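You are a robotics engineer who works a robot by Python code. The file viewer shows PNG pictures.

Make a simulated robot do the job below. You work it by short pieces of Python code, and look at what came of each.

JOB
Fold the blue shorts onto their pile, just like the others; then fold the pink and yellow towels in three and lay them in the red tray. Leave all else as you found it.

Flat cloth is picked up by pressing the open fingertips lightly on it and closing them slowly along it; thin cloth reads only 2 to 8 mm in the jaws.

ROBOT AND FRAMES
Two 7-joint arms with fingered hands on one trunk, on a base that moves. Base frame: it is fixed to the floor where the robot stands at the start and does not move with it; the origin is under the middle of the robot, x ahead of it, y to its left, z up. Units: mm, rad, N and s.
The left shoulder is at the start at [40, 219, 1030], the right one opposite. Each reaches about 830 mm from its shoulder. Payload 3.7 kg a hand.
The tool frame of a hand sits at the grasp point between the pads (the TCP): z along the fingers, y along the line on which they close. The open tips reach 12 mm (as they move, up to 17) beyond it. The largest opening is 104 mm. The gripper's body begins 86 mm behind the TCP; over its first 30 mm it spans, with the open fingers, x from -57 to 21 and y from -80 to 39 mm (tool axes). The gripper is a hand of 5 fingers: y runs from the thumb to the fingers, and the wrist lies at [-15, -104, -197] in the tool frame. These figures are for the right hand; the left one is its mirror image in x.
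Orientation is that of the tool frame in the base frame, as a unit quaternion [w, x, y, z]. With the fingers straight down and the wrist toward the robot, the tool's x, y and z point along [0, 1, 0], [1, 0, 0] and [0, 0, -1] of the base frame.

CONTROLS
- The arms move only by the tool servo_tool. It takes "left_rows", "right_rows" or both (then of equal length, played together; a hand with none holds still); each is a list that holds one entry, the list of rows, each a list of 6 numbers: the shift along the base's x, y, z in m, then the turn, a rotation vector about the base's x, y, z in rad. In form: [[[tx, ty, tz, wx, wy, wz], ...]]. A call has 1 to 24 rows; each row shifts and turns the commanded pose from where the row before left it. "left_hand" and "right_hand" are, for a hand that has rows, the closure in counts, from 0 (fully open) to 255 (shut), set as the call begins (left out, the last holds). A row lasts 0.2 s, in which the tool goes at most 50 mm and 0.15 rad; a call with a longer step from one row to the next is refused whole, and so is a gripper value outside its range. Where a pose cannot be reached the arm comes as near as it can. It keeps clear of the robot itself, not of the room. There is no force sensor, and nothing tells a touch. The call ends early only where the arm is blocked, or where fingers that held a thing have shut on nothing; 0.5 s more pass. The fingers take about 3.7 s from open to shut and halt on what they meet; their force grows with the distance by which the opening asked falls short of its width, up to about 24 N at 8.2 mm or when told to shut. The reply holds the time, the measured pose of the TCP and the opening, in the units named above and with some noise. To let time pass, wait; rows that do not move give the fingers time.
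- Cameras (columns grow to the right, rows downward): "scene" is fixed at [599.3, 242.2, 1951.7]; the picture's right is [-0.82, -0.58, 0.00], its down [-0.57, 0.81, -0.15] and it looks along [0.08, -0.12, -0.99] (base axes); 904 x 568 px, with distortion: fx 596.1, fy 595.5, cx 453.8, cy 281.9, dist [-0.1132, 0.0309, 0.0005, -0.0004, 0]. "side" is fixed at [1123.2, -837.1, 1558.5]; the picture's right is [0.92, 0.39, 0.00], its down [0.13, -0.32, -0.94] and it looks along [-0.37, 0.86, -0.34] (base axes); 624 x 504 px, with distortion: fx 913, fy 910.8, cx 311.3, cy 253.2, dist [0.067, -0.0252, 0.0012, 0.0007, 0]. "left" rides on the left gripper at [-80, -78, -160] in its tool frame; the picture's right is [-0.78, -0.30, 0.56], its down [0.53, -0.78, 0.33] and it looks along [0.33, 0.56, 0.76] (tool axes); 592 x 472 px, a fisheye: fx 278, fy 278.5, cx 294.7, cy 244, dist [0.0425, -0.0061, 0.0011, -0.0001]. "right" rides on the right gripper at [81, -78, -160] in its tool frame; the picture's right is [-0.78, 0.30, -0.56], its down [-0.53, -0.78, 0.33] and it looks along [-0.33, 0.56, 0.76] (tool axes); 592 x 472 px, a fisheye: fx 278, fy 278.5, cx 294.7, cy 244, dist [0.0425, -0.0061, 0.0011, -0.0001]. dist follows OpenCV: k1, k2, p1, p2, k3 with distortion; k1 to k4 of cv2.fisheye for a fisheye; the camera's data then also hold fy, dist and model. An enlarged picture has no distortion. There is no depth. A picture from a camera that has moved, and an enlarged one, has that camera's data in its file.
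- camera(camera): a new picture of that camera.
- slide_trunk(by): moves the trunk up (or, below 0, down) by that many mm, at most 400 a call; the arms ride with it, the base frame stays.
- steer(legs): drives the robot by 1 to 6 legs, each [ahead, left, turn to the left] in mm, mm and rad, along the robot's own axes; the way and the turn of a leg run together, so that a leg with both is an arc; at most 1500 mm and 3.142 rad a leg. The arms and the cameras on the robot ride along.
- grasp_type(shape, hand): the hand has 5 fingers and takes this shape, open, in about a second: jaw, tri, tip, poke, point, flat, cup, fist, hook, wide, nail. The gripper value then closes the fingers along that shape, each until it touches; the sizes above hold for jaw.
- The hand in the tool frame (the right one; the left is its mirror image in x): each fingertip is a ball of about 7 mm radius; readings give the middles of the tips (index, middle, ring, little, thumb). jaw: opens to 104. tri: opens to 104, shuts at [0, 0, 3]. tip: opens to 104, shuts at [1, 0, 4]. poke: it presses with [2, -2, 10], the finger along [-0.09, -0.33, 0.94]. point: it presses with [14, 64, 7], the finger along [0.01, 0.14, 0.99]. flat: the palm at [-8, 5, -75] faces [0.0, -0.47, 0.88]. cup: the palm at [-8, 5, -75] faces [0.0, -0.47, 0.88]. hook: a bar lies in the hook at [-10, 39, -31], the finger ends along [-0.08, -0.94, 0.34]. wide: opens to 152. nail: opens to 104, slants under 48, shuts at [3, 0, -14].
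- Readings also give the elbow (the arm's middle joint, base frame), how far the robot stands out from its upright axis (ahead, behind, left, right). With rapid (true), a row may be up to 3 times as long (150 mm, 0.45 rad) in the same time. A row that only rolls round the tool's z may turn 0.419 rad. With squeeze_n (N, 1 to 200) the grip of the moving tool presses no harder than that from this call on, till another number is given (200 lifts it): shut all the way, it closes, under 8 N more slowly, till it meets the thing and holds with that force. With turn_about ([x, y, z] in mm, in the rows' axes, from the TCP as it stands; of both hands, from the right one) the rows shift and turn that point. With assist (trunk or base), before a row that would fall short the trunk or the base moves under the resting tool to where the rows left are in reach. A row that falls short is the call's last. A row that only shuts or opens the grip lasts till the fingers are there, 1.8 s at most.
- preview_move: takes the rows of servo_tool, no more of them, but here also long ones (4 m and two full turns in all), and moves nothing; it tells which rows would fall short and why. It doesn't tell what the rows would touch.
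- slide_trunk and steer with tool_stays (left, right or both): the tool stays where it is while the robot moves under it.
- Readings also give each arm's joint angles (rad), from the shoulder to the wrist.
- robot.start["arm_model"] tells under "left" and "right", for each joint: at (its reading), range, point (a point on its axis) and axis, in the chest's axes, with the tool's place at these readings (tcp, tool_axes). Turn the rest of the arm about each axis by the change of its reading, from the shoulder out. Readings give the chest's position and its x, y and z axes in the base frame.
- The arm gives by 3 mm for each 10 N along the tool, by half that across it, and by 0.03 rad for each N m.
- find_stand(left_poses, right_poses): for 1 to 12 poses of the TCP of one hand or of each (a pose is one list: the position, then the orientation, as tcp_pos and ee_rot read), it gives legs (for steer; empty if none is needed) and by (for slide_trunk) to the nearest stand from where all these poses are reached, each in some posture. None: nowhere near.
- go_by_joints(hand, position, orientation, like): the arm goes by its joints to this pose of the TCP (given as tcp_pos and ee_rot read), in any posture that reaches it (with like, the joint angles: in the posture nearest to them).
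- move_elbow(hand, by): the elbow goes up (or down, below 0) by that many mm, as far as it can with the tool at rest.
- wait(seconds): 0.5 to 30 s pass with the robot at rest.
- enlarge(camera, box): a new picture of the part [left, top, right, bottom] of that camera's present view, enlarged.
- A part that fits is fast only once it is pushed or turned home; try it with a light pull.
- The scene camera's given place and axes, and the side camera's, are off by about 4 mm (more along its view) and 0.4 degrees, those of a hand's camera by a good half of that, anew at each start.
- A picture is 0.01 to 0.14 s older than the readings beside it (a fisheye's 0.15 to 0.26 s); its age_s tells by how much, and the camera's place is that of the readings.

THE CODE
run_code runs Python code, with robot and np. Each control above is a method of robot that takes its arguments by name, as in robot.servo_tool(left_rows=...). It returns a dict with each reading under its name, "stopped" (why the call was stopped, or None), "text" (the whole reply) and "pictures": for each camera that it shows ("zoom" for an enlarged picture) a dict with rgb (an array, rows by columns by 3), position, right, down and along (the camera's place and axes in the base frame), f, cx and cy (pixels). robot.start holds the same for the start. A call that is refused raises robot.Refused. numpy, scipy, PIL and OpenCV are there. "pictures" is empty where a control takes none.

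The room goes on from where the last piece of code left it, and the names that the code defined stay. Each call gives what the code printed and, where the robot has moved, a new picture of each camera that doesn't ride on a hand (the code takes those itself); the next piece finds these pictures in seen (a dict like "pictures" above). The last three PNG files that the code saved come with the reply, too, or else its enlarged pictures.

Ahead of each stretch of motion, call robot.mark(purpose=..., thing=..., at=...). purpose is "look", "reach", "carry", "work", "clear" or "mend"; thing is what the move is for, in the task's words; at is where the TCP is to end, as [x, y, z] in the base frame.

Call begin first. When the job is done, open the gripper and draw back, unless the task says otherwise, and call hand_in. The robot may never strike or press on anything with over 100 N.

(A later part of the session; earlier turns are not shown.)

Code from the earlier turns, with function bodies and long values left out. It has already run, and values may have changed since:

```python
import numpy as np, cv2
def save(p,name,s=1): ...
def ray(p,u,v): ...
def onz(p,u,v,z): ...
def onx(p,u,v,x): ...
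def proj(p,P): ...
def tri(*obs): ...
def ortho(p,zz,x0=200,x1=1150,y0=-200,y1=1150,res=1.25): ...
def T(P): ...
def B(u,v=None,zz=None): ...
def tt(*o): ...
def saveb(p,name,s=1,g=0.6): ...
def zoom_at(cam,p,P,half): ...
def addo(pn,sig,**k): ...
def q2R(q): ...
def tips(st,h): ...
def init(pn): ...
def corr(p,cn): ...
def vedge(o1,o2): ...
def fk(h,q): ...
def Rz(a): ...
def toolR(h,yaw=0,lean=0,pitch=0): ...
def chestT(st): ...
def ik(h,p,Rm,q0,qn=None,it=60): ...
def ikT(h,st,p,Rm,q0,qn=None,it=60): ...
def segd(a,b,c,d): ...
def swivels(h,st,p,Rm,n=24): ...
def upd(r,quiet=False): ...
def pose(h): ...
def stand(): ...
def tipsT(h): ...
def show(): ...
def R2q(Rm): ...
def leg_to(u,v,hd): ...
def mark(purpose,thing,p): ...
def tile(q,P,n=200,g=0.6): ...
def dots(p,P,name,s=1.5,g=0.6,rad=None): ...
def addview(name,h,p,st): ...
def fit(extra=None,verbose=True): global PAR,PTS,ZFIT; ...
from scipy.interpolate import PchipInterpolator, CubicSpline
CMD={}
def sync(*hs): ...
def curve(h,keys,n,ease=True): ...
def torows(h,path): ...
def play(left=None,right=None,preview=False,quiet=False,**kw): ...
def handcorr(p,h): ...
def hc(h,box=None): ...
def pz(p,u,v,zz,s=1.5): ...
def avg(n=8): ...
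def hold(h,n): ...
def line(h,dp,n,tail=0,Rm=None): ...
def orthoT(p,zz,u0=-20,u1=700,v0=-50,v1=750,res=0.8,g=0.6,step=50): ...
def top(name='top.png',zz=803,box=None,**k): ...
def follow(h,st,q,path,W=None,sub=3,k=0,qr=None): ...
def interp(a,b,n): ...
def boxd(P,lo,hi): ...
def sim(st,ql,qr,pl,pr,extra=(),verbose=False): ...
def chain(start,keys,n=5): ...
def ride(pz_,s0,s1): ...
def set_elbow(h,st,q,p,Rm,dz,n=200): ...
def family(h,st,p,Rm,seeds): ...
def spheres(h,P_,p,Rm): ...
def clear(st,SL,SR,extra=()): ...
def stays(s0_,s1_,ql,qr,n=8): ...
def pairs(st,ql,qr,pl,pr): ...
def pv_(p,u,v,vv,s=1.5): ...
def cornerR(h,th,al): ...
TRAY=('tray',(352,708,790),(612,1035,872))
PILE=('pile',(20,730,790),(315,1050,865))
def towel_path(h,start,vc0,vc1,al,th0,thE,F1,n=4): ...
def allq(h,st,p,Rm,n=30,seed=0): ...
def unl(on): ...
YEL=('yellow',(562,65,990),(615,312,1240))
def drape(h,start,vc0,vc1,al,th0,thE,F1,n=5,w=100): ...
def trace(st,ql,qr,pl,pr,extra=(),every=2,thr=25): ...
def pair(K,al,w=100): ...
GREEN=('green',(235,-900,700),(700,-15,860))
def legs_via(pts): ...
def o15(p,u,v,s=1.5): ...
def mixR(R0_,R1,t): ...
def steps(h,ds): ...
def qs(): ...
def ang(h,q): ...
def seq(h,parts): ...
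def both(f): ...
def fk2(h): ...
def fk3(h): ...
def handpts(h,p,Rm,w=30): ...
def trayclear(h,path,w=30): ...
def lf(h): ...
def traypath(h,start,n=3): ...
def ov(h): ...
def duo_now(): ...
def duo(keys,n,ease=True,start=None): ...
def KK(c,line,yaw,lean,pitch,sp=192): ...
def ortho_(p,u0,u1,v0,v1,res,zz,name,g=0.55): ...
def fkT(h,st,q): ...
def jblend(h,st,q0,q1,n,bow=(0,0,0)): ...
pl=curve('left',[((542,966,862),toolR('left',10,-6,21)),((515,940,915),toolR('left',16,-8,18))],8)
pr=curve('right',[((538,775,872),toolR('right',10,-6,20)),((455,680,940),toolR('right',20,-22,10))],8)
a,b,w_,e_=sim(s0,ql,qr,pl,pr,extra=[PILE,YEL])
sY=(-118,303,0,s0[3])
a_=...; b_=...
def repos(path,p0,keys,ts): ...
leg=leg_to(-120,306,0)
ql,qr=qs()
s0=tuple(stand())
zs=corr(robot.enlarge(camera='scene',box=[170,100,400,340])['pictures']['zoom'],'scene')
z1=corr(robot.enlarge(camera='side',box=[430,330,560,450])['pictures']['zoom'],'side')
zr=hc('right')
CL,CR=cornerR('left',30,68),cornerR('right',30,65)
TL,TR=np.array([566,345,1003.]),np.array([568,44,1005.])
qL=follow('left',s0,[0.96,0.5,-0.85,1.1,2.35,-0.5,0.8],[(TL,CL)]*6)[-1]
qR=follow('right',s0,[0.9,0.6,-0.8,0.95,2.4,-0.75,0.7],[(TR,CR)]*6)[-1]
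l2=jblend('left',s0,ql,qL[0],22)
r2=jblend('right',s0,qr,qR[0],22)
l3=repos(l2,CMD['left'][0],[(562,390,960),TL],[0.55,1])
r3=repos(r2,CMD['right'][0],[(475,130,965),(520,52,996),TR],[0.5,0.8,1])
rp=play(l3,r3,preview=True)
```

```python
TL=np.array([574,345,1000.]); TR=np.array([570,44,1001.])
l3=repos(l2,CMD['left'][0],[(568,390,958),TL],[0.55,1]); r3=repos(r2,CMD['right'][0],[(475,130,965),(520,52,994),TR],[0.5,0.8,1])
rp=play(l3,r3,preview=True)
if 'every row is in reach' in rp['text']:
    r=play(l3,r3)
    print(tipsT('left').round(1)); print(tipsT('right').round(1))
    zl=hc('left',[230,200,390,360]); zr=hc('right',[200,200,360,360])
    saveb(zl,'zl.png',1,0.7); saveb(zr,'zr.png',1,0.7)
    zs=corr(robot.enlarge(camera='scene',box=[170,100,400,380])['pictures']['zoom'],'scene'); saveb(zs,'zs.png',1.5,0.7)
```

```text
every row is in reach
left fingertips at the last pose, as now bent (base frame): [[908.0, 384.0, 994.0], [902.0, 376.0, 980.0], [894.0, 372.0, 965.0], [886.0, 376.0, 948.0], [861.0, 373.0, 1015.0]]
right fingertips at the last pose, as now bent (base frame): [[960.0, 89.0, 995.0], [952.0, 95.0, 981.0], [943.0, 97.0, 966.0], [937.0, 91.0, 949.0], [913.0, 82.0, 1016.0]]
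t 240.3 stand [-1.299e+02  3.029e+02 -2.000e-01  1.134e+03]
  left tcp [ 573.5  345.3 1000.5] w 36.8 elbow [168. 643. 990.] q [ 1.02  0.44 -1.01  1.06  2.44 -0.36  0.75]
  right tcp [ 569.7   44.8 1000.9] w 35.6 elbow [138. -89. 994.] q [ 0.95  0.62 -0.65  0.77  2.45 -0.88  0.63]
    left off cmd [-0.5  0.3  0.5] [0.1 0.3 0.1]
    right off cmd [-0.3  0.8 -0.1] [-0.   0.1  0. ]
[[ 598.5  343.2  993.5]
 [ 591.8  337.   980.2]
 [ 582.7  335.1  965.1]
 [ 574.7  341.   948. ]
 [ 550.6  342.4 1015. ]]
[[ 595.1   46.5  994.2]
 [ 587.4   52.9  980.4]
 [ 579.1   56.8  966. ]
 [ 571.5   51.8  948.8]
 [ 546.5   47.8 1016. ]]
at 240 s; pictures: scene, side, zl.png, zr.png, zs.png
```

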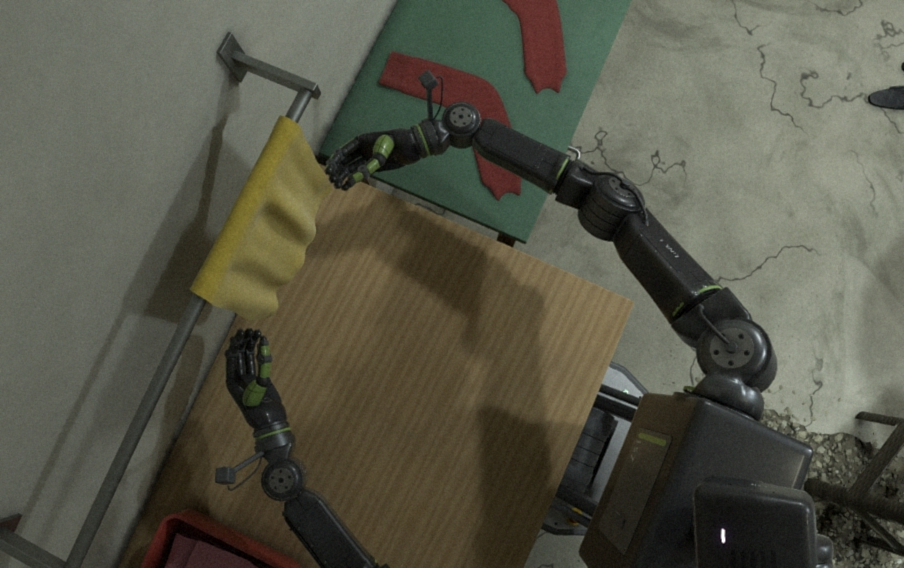

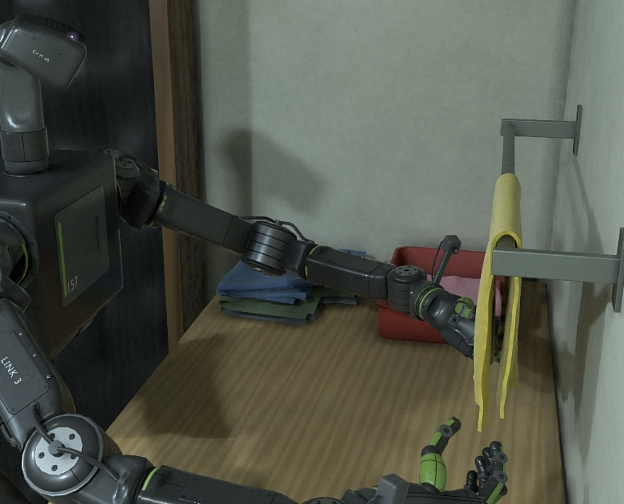

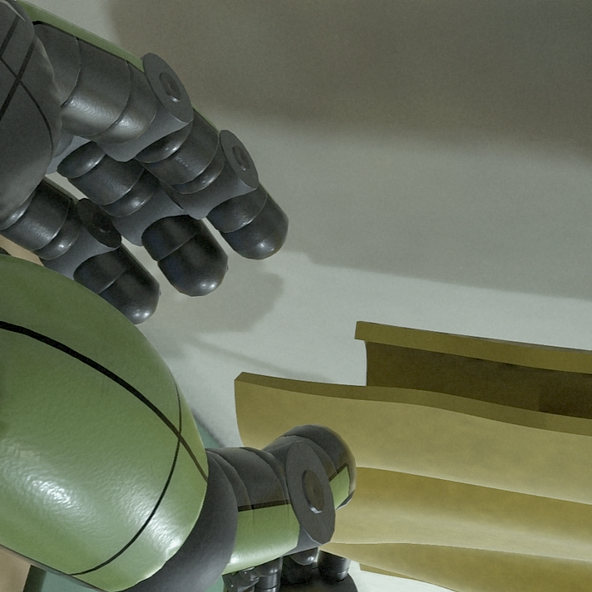

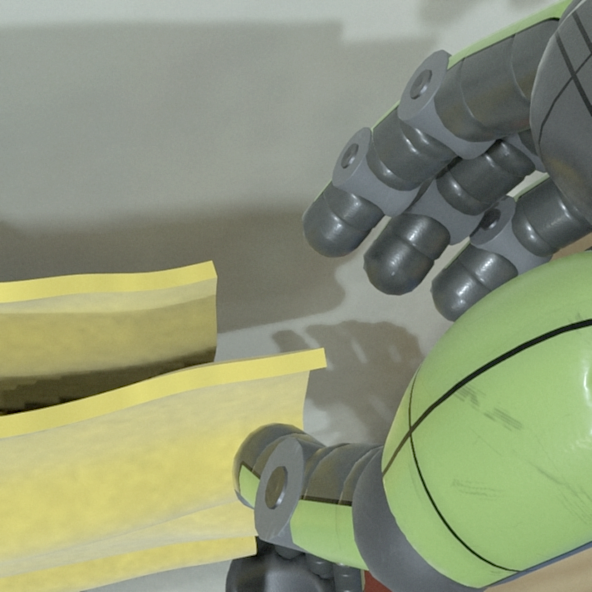

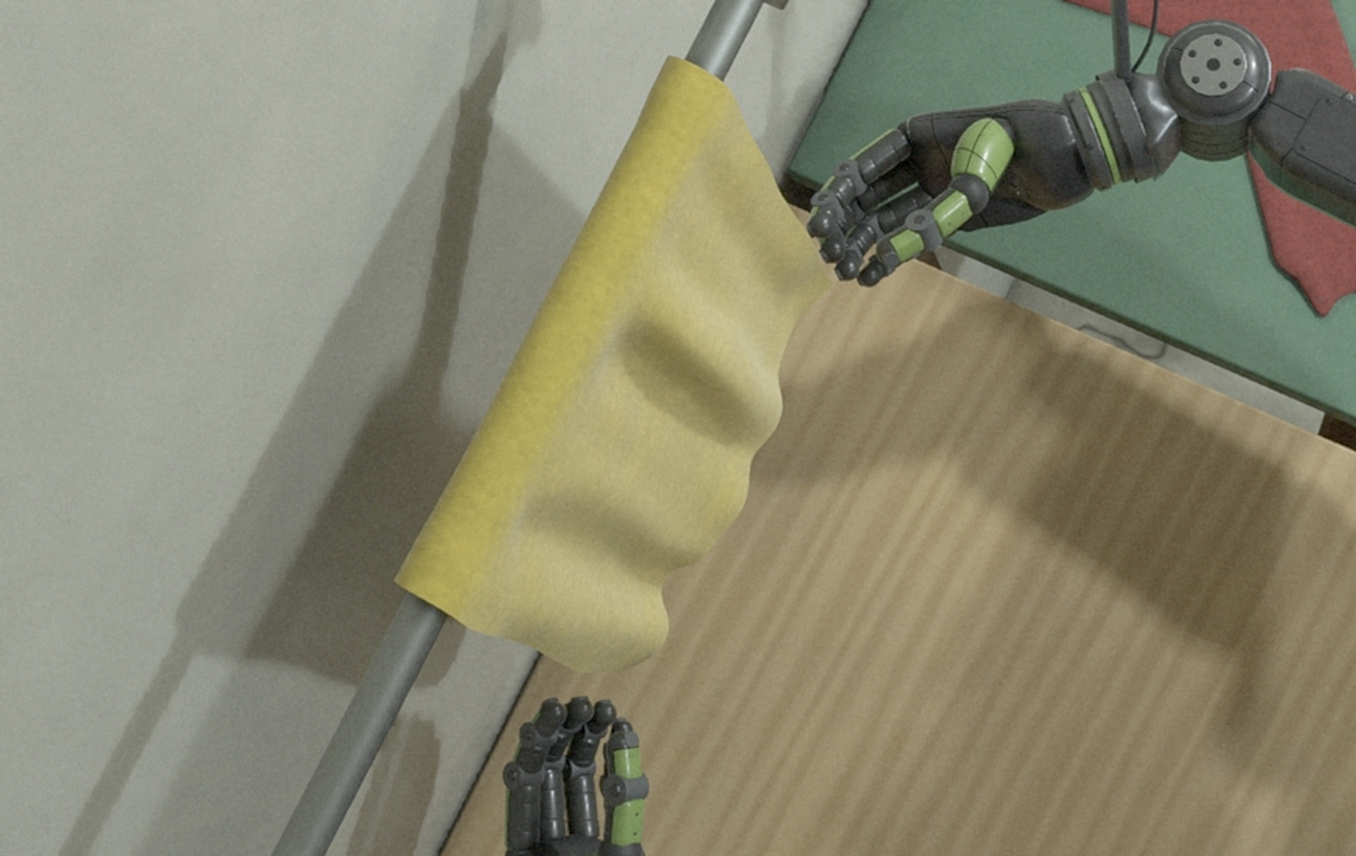

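```python
z1=corr(robot.enlarge(camera='side',box=[420,380,560,504])['pictures']['zoom'],'side'); saveb(z1,'z1.png',1,0.6)
print('R front',tt((zs,835/1.5,277/1.5),(zr,324,358)))
print('R back',[pv_(zr,214,271,vv,1) for vv in (65,72,80)])
print('R edge',[pv_(zr,a,b,72,1) for a,b in ((240,370),(170,383),(100,402))],'R bottom further in',[pv_(zr,306,400,vv,1) for vv in (85,95,105)])
print('R index',tt((zs,817/1.5,226/1.5),(zr,333,228)),'thumb',tt((zs,890/1.5,250/1.5),(zr,270,466)))
print('L front',tt((zs,612/1.5,671/1.5),(zl,236,380)),tt((zs,640/1.5,661/1.5),(zl,236,380)),tt((zs,580/1.5,673/1.5),(zl,236,380)))
for vv in (310,316,322): print(vv,'L front',pv_(zl,236,380,vv,1),'back',pv_(zl,357,330,vv,1),'edge',pv_(zl,330,392,vv,1),pv_(zl,430,398,vv,1))
print('L index',tt((zs,552/1.5,714/1.5),(zl,258,229)),'thumb',tt((zs,624/1.5,738/1.5),(zl,320,466)))
```

```text
R front (array([ 572.,   71., 1000.]), [1.0, 1.0])
R back [array([ 594.7,   65. , 1021.9]), array([ 597.9,   72. , 1021. ]), array([ 601.5,   80. , 1020.1])]
R edge [array([ 573.2,   72. , 1018.9]), array([ 572.7,   72. , 1034.4]), array([ 571. ,   72. , 1049.3])] R bottom further in [array([ 567.8,   85. , 1003.1]), array([ 570.7,   95. , 1001.1]), array([573.6, 105. , 999.2])]
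R index (array([594.,  48., 997.]), [0.0, 0.0]) thumb (array([ 545.,   49., 1019.]), [1.1, 1.1])
L front (array([578., 317., 992.]), [7.0, 7.0]) (array([575., 307., 988.]), [0.7, 0.7]) (array([584., 324., 996.]), [14.7, 14.7])
310 L front [573.1 310.  988.2] back [ 589.5  310.  1014.8] edge [ 573.7  310.  1011. ] [ 575.8  310.  1033.6]
316 L front [571.4 316.  990. ] back [ 587.3  316.  1015.9] edge [ 572.   316.  1012.2] [ 574.   316.  1034.1]
322 L front [569.8 322.  991.9] back [ 585.2  322.  1016.9] edge [ 570.3  322.  1013.3] [ 572.3  322.  1034.7]
L index (array([598., 351., 999.]), [3.7, 3.7]) thumb (array([ 552.,  345., 1019.]), [2.4, 2.4])
at 240 s; pictures: z1.png
```

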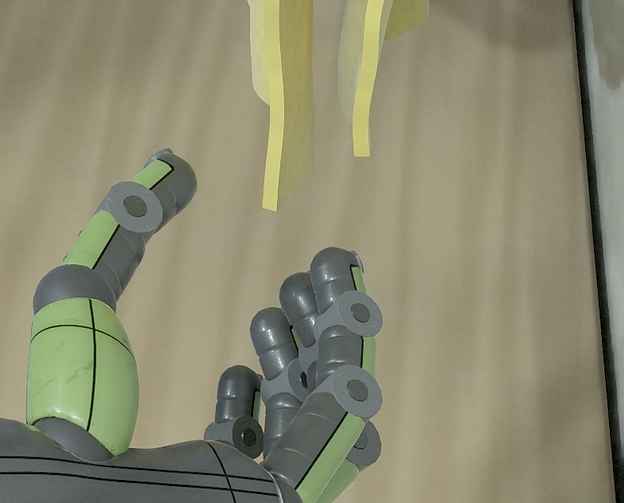

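```python
pl=curve('left',[((567,320,1001),None),((564,283,1001.5),None)],6)
pr=curve('right',[((567,60,1009),None),((566,91,1011),None)],6)
r=play(pl,pr)
zl=hc('left',[230,220,390,380]); zr=hc('right',[200,220,360,380])
saveb(zl,'zl.png',1,0.7); saveb(zr,'zr.png',1,0.7)
z1=corr(robot.enlarge(camera='side',box=[420,340,560,464])['pictures']['zoom'],'side'); saveb(z1,'z1.png',1,0.6)
```

```text
t 242.1 stand [-1.299e+02  3.029e+02 -2.000e-01  1.134e+03]
  left tcp [ 564.1  283.6 1001.7] w 36.8 elbow [178. 618. 991.] q [ 1.05  0.36 -1.1   1.1   2.39 -0.22  0.83]
  right tcp [ 565.5   92.4 1011. ] w 35.6 elbow [130. -90. 984.] q [ 0.91  0.63 -0.68  0.97  2.4  -0.72  0.73]
    left off cmd [0.1 0.6 0.2] [0.1 0.3 0.1]
    right off cmd [-0.5  1.4  0. ] [ 0.   0.1 -0.1]
at 243 s; pictures: scene, side, zl.png, zr.png, z1.png
```

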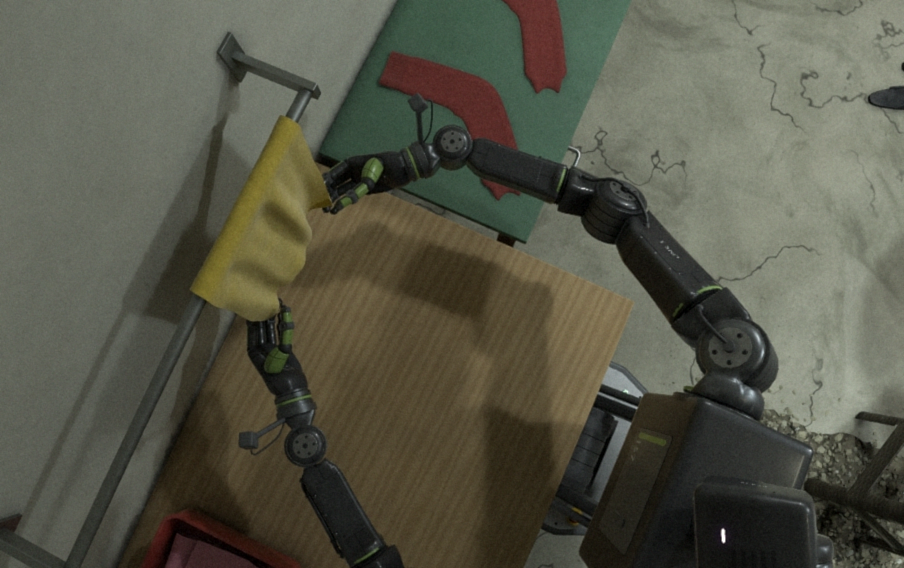

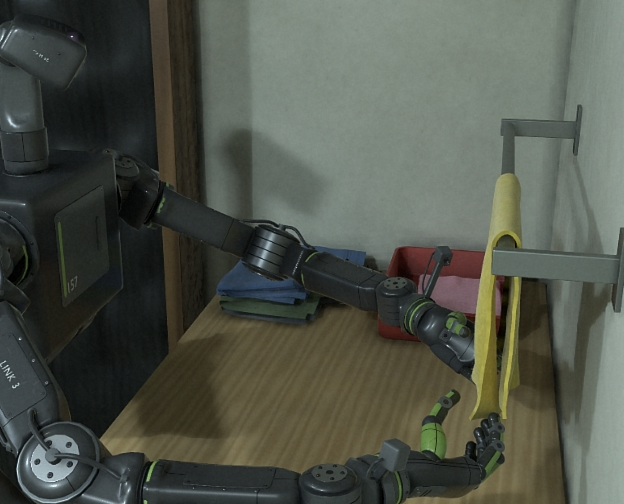

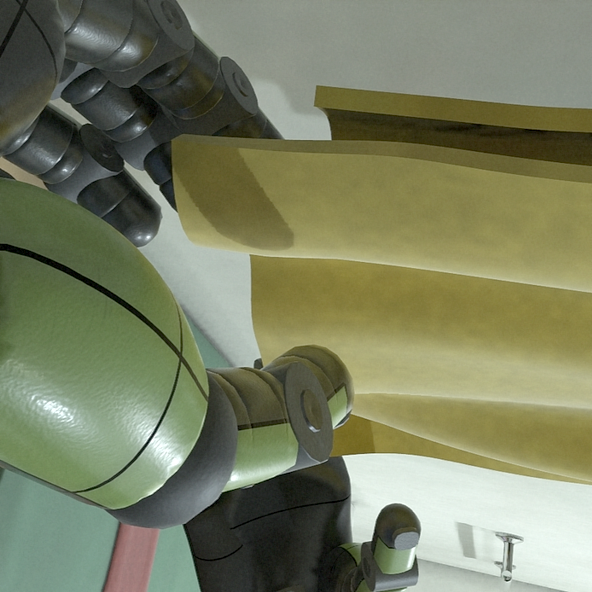

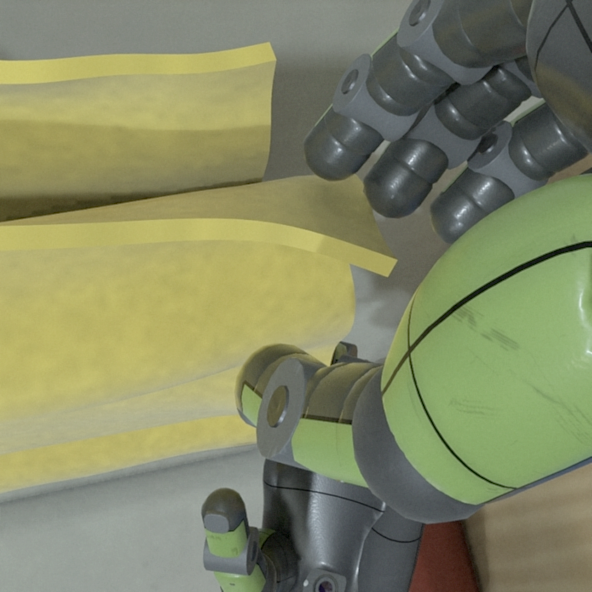

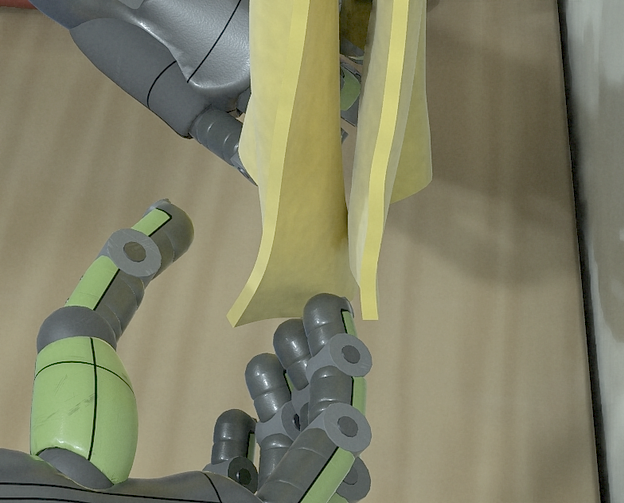

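```python
zs=corr(robot.enlarge(camera='scene',box=[280,140,390,240])['pictures']['zoom'],'scene'); saveb(zs,'zs.png',1.3,0.7)
print('corner',tt((z1,231,323),(zr,392,268)))
print('edge',tt((z1,268,230),(zr,235,234)))
print('index',tt((z1,325,315),(zr,333,152)),'thumb',tt((z1,168,228),(zr,270,388)))
print(tipsT('right').round(1))
```

```text
corner (array([ 559.,   80., 1002.]), [3.9, 3.9])
edge (array([ 569.,   78., 1032.]), [2.0, 2.0])
index (array([ 586.,   82., 1007.]), [4.0, 4.0]) thumb (array([ 539.,   76., 1031.]), [2.5, 2.5])
[[ 590.9   94.1 1004.4]
 [ 583.3  100.5  990.6]
 [ 574.9  104.4  976.1]
 [ 567.4   99.4  958.9]
 [ 542.2   95.4 1026.1]]
at 243 s; pictures: zs.png
```

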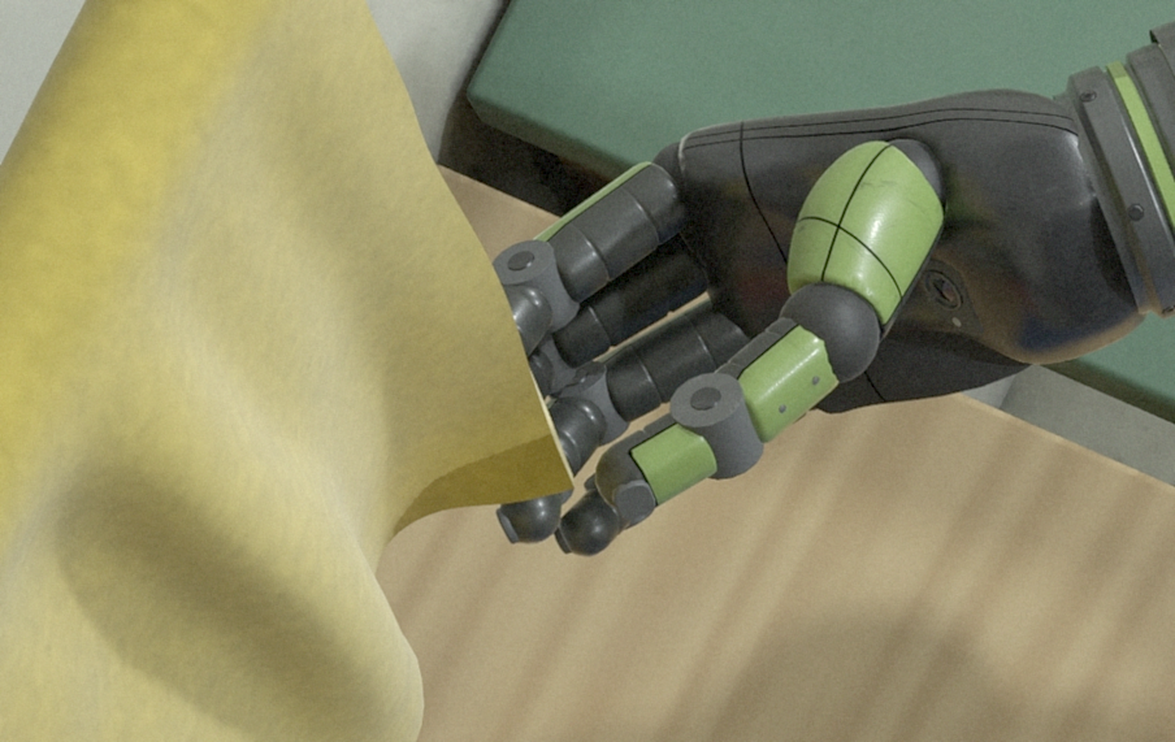

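```python
print('corner',tt((zs,572/1.3,487/1.3),(zr,392,268)),'valley',tt((zs,398/1.3,530/1.3),(zr,345,182)))
pl=curve('left',[((552,283,1002),None)],3); pr=curve('right',[((549,94,1013),None)],3)
r=play(pl,pr)
zl=hc('left',[230,220,390,380]); zr=hc('right',[200,220,360,380])
saveb(zl,'zl.png',1,0.7); saveb(zr,'zr.png',1,0.7)
zs=corr(robot.enlarge(camera='scene',box=[280,140,390,240])['pictures']['zoom'],'scene'); saveb(zs,'zs.png',1,0.7)
```

```text
corner (array([561.,  99., 999.]), [1.3, 1.3]) valley (array([593., 124., 998.]), [1.7, 1.7])
t 244.0 stand [-1.299e+02  3.029e+02 -2.000e-01  1.134e+03]
  left tcp [ 552.6  283.2 1002.3] w 36.8 elbow [176. 630. 993.] q [ 1.05  0.4  -1.14  1.18  2.39 -0.16  0.87]
  right tcp [ 548.2   95.  1012.8] w 35.6 elbow [ 114. -104.  979.] q [ 0.85  0.68 -0.67  1.1   2.4  -0.66  0.78]
    left off cmd [0.6 0.2 0.3] [0.1 0.3 0.1]
    right off cmd [-0.8  1.  -0.2] [ 0.   0.1 -0.1]
at 244 s; pictures: scene, side, zl.png, zr.png, zs.png
```

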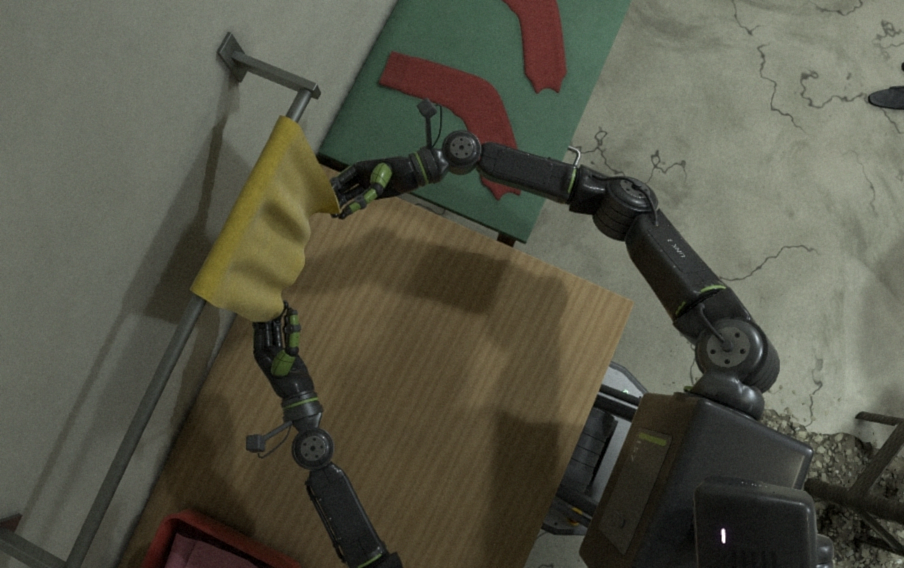

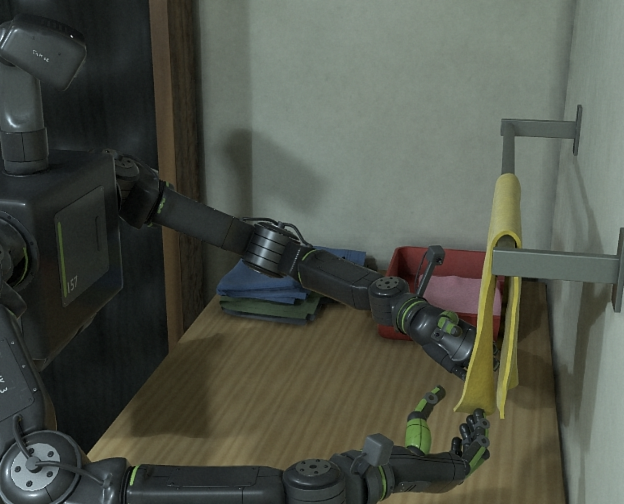

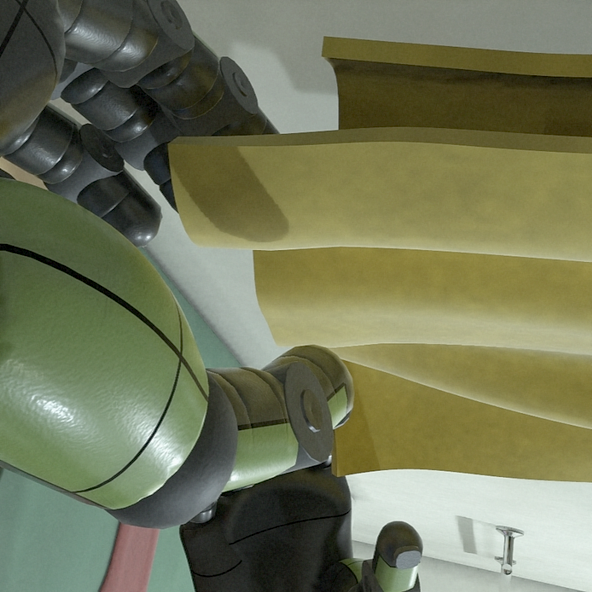

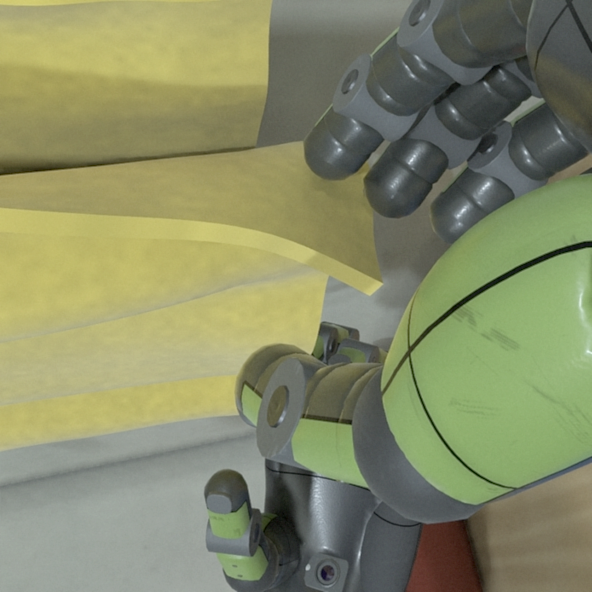

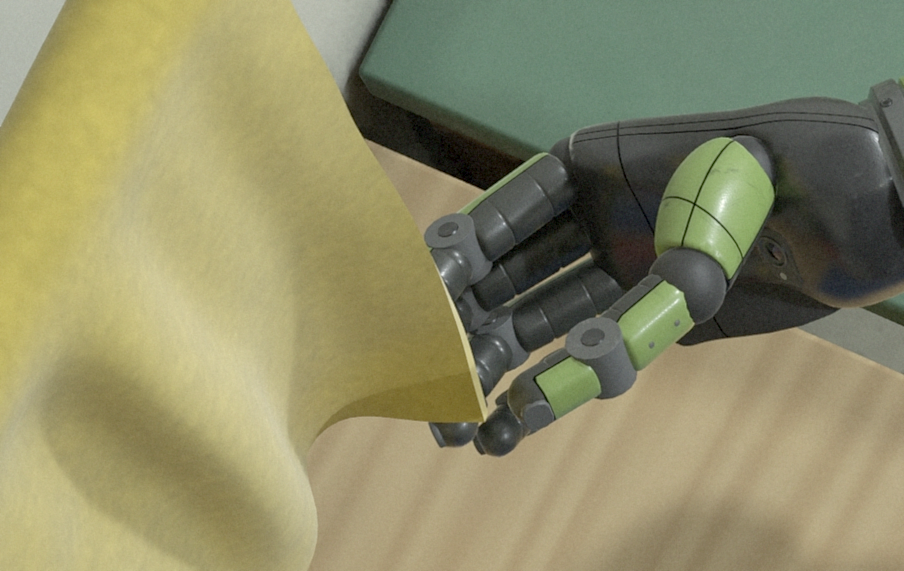

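```python
mark('mend','yellow towel',(577,90,1010))
pr=curve('right',[((560,72,997),None),((577,76,988),None),((579,88,992),None),((578,90,1009),None)],9)
rp=play(None,pr,preview=True)
if 'every row is in reach' in rp['text']:
    r=play(None,pr)
    zr=hc('right',[200,220,360,380]); saveb(zr,'zr.png',1,0.7)
    zs=corr(robot.enlarge(camera='scene',box=[280,140,390,240])['pictures']['zoom'],'scene'); saveb(zs,'zs.png',1,0.7)
    z1=corr(robot.enlarge(camera='side',box=[420,340,560,464])['pictures']['zoom'],'side'); saveb(z1,'z1.png',1,0.6)
```

```text
every row is in reach
right fingertips at the last pose, as now bent (base frame): [[960.0, 136.0, 1003.0], [951.0, 142.0, 989.0], [942.0, 144.0, 974.0], [936.0, 138.0, 957.0], [912.0, 129.0, 1024.0]]
t 246.4 stand [-1.299e+02  3.029e+02 -2.000e-01  1.134e+03]
  left tcp [ 552.7  283.3 1002. ] w 36.8 elbow [174. 629. 992.] q [ 1.05  0.39 -1.14  1.17  2.38 -0.17  0.87]
  right tcp [ 577.8   91.  1009.1] w 35.6 elbow [142. -77. 987.] q [ 0.94  0.57 -0.65  0.87  2.37 -0.77  0.71]
    right off cmd [-0.2  1.   0.1] [ 0.   0.1 -0.1]
at 247 s; pictures: scene, side, zr.png, zs.png, z1.png
```

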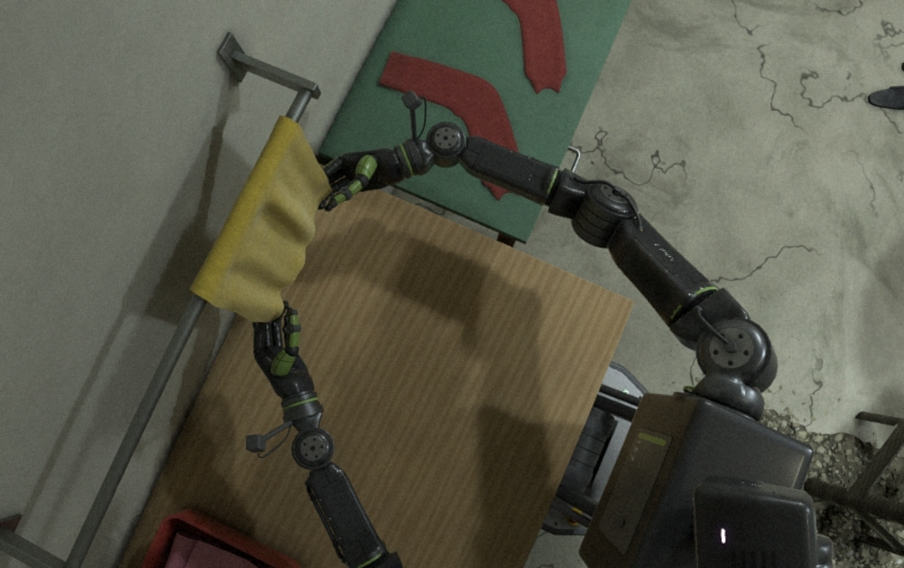

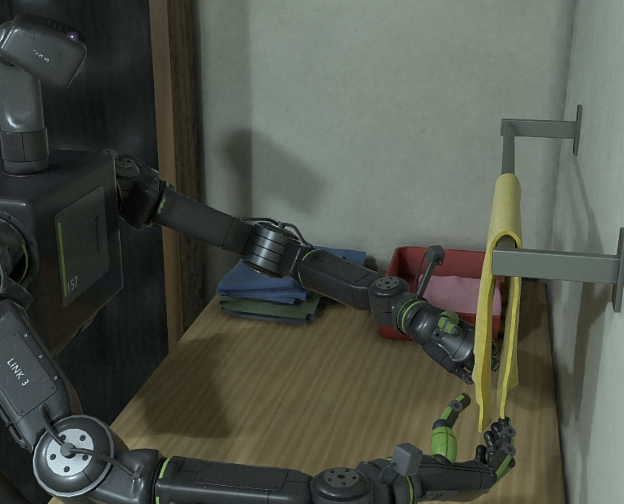

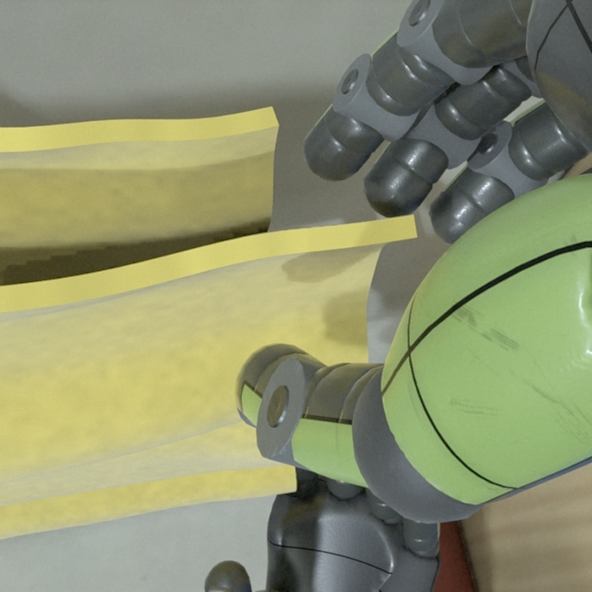

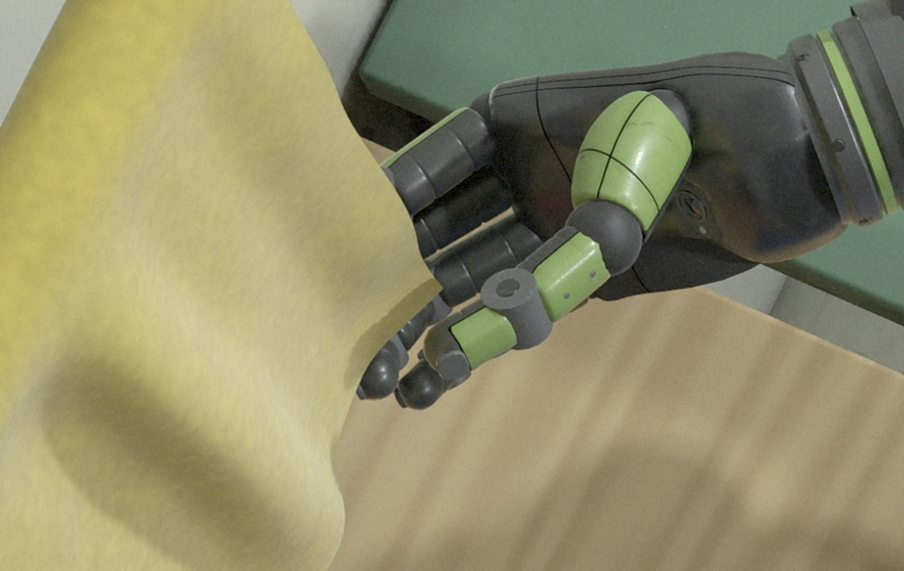

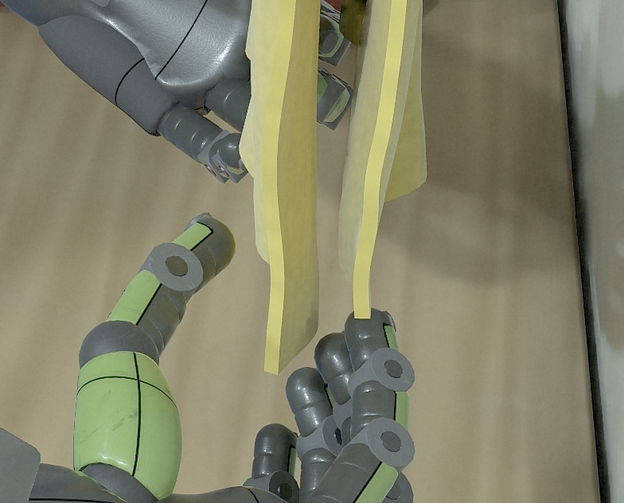

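```python
mark('reach','yellow towel',(563,90,1013))
pl=steps('left',[(1,0,0),(1,0,0),(1,0,1),(1,0,1),(0,0,0),(0,0,0),(0,0,0),(0,0,0)])
pr=steps('right',[(-4,0,0),(-5,0,0),(-4,0,1),(-2,0,2),(0,0,1),(0,0,0),(0,0,0),(0,0,0)])
r=play(pl,pr,left_hand=255,right_hand=255)
zl=hc('left',[230,220,390,380]); zr=hc('right',[200,220,360,380])
saveb(zl,'zl.png',1,0.7); saveb(zr,'zr.png',1,0.7)
zs=corr(robot.enlarge(camera='scene',box=[200,140,400,360])['pictures']['zoom'],'scene'); saveb(zs,'zs.png',1.4,0.7)
```

```text
t 249.3 stand [-1.2990e+02  3.0290e+02 -2.0000e-01  1.1341e+03]
  left tcp [ 556.   283.1 1003.8] w 0.0 elbow [177. 627. 994.] q [ 1.05  0.39 -1.13  1.16  2.38 -0.18  0.87]
  right tcp [ 562.5   90.5 1013.2] w 0.0 elbow [127. -95. 985.] q [ 0.9   0.65 -0.69  0.99  2.42 -0.71  0.74]
    left off cmd [ 0.   0.1 -0.2] [0.1 0.2 0.2]
    right off cmd [-0.5  0.5  0.2] [ 0.   0.1 -0.1]
at 250 s; pictures: scene, side, zl.png, zr.png, zs.png
```

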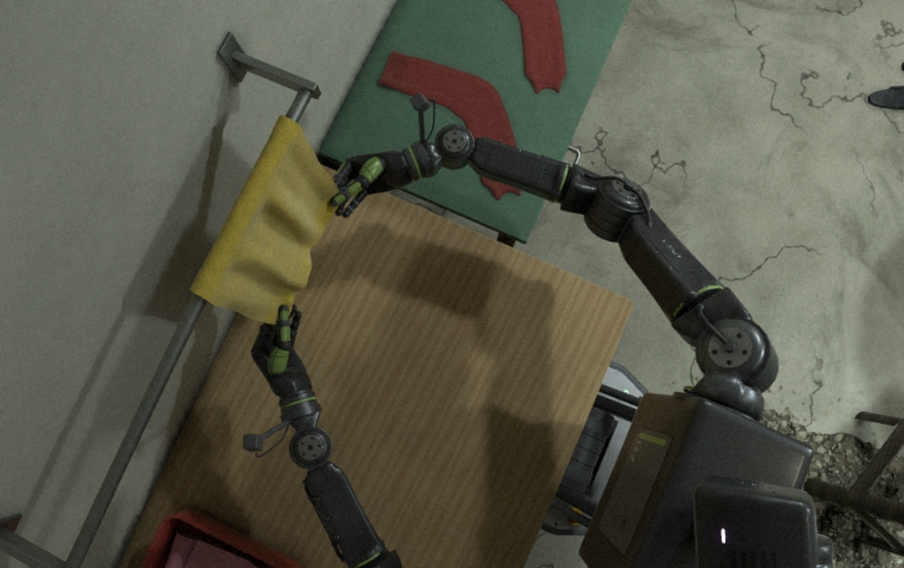

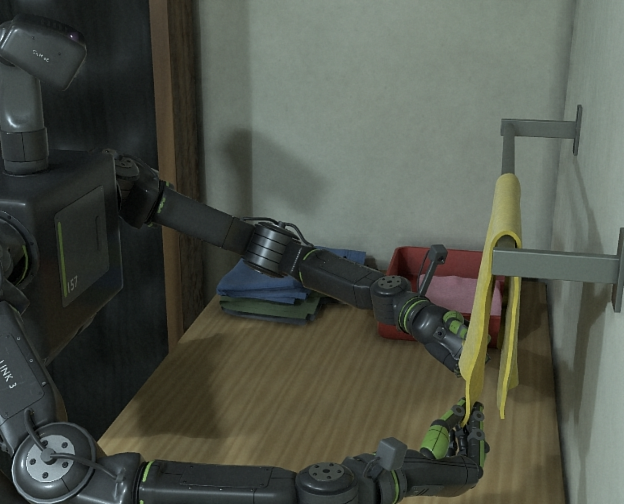

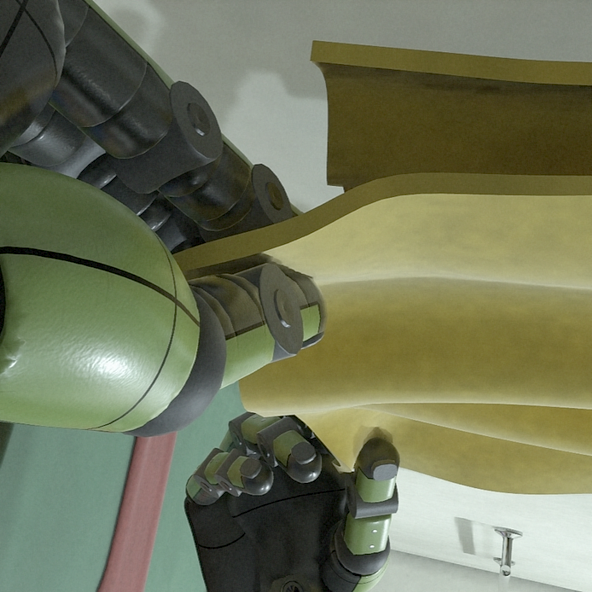

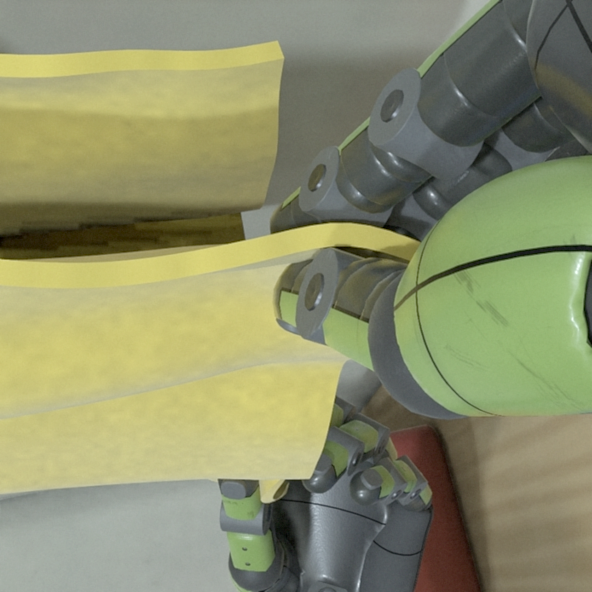

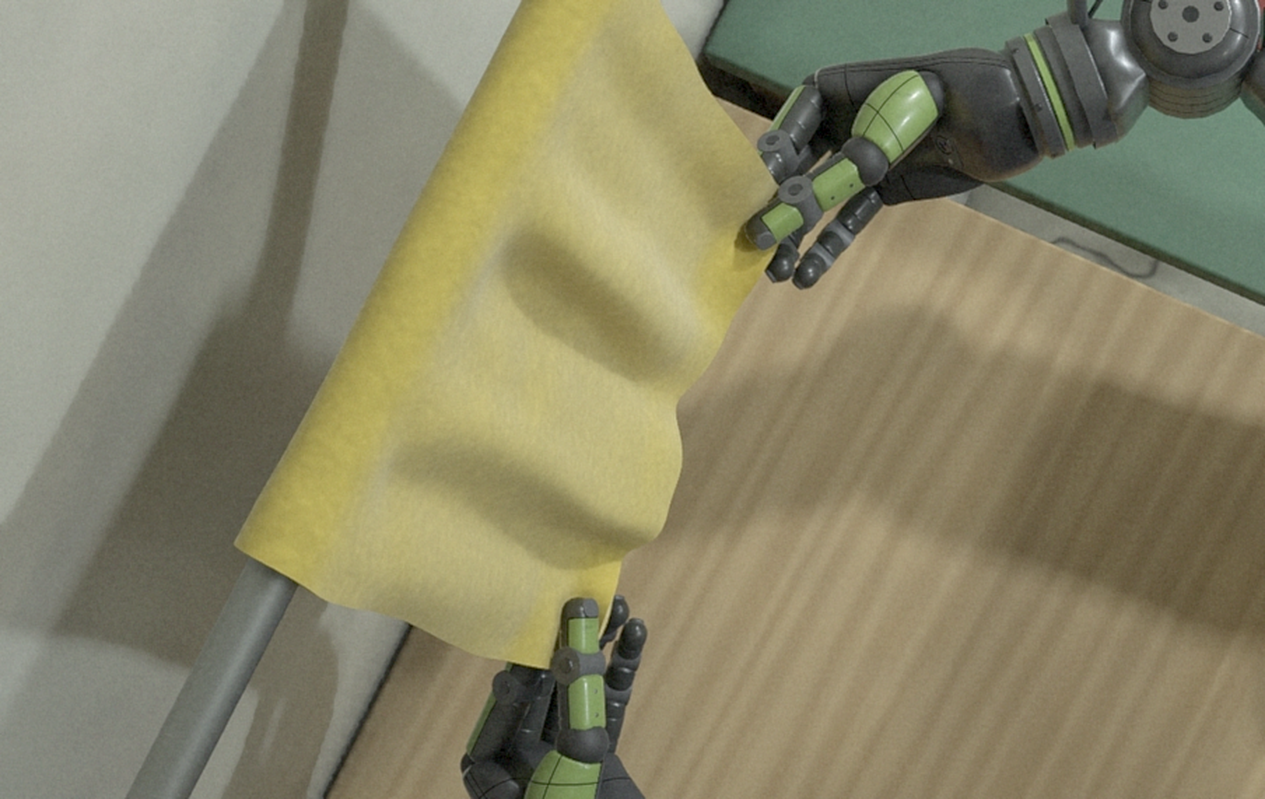

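```python
ql,qr=qs(); s0=tuple(stand())
def KC(u,v,z,th,al=75,sp=208): return (np.array([u,v,z],float),0,sp,cornerR('left',th,al),cornerR('right',th,al))
def duo0(keys,n,ease=True,start=None):
    """as duo, but with no height offset between the hands"""
    if start is None:
        a,b=CMD['left'][0],CMD['right'][0]; d=a-b; start=((a+b)/2,np.degrees(np.arctan2(-d[0],d[1])),np.hypot(d[0],d[1]),d[2],CMD['left'][1],CMD['right'][1])
    pl,pr=duo(keys,n,ease,start); return pl,[(p-[0,0,4.5],Rm) for p,Rm in pr]
def endof(pl,pr):
    a,b=pl[-1][0],pr[-1][0]; d=a-b; return ((a+b)/2,np.degrees(np.arctan2(-d[0],d[1])),np.hypot(d[0],d[1]),d[2],pl[-1][1],pr[-1][1])
VC=312
pl,pr=duo0([KC(485,192,1040,50,70,200),KC(405,208,1090,64,73,206),KC(350,235,1140,68,75,208)],13)
a1,b1=duo0([KC(285,280,1225,72),KC(170,VC,1315,73)],13,start=endof(pl,pr))
a2,b2=duo0([KC(172,VC,1260,72),KC(268,VC,1238,76),KC(415,VC,1096,80),KC(555,VC,957,82),KC(505,VC,912,95),KC(445,VC,851,105)],24,start=endof(a1,b1))
trace(s0,ql,qr,pl+a1+a2,pr+b1+b2,extra=[TRAY,PILE,GREEN],every=3); print(sim(s0,ql,qr,pl+a1+a2,pr+b1+b2,extra=[TRAY,PILE,GREEN])[2:])
```

```text
[ 519.  287. 1022.] [ 1.38  0.56 -1.62  1.41  2.52  0.01  1.24] [ 184.  673. 1080.] | [ 0.95  0.84 -0.87  1.26  2.34 -0.63  1.11] [  97. -144. 1015.] 0 {}
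[ 460.  296. 1054.] [ 1.84  0.64 -2.09  1.72  2.81  0.06  1.47] [ 169.  696. 1196.] | [ 1.13  1.08 -1.09  1.57  2.21 -0.66  1.6 ] [  61. -189. 1072.] 0 {}
[ 398.  314. 1096.] [ 2.21  0.69 -2.32  1.94  2.81 -0.05  1.78] [ 123.  712. 1274.] | [ 1.3   1.22 -1.15  1.79  2.14 -0.79  1.97] [  31. -209. 1108.] 0 {}
[ 358.  334. 1132.] [ 2.42  0.77 -2.41  2.05  2.83 -0.16  1.86] [  79.  731. 1304.] | [ 1.4   1.27 -1.14  1.93  2.1  -0.86  2.17] [  20. -215. 1124.] 0 {}
[ 336.  352. 1162.] [ 2.58  0.82 -2.46  2.09  2.83 -0.27  1.93] [  45.  745. 1316.] | [ 1.49  1.26 -1.12  1.99  2.08 -0.92  2.33] [  22. -214. 1133.] 0 {}
[ 299.  377. 1210.] [ 2.81  0.92 -2.52  2.12  2.78 -0.46  2.1 ] [  -8.  765. 1321.] | [ 1.63  1.23 -1.08  2.07  2.07 -1.01  2.57] [  30. -211. 1151.] 0 {}
[ 247.  399. 1261.] [ 2.86  1.13 -2.26  2.16  2.5  -0.75  2.5 ] [ -35.  801. 1274.] | [ 1.79  1.2  -1.01  2.14  2.11 -1.11  2.81] [  34. -207. 1174.] 0 {}
[ 194.  412. 1300.] [ 2.92  1.23 -2.07  2.17  2.5  -0.95  2.67] [ -52.  814. 1252.] | [ 2.1   1.2  -1.14  2.18  2.23 -1.12  2.95] [  18. -206. 1209.] 0 {}
[ 170.  416. 1294.] [ 2.91  1.3  -1.99  2.24  2.47 -1.    2.76] [ -57.  822. 1232.] | [ 2.36  1.25 -1.38  2.25  2.3  -1.05  2.95] [ -11. -213. 1221.] 0 {}
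[ 187.  416. 1252.] [ 2.84  1.35 -2.05  2.32  2.38 -0.92  2.72] [ -54.  827. 1214.] | [ 2.27  1.3  -1.44  2.33  2.23 -0.96  2.9 ] [ -15. -218. 1203.] 0 {}
[ 284.  416. 1231.] [ 2.6   1.16 -2.12  2.07  2.45 -0.81  2.45] [  -6.  805. 1250.] | [ 2.11  1.15 -1.54  2.08  2.19 -0.92  2.69] [  34. -200. 1210.] 0 {}
[ 360.  416. 1158.] [ 2.31  1.05 -2.13  1.89  2.51 -0.7   2.2 ] [  47.  787. 1244.] | [ 1.91  1.05 -1.62  1.9   2.17 -0.82  2.48] [  73. -184. 1191.] 0 {}
[ 443.  416. 1072.] [ 1.96  0.88 -2.05  1.58  2.62 -0.68  1.91] [ 113.  755. 1208.] | [ 1.68  0.89 -1.63  1.59  2.24 -0.77  2.19] [ 123. -151. 1156.] 0 {}
[537. 416. 994.] [ 1.64  0.61 -1.92  1.    2.75 -0.85  1.64] [ 182.  686. 1148.] | [ 1.48  0.59 -1.55  1.01  2.36 -0.9   1.84] [ 182.  -79. 1109.] 0 {}
[527. 416. 929.] [ 1.54  0.55 -1.93  0.9   2.78 -0.93  1.66] [ 190.  671. 1119.] | [ 1.39  0.54 -1.57  0.91  2.4  -0.97  1.84] [ 186.  -65. 1083.] 0 {}
[469. 416. 877.] [ 1.52  0.65 -2.    1.11  2.78 -0.88  1.77] [ 174.  697. 1112.] | [ 1.33  0.65 -1.63  1.12  2.4  -0.94  1.98] [ 166.  -93. 1071.] 0 {}
({'door': 45, 'wall': 84, 'table': 94, 'rail': 84, 'arms': 155, 'chest': 129, 'tray': 95, 'pile': 106, 'green': 50, 'err': 0, 'liml': 4, 'limr': 5}, (array([ 169.,  704., 1105.]), array([ 159., -101., 1062.])))
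at 250 s; pictures: none, as the robot has not moved
```

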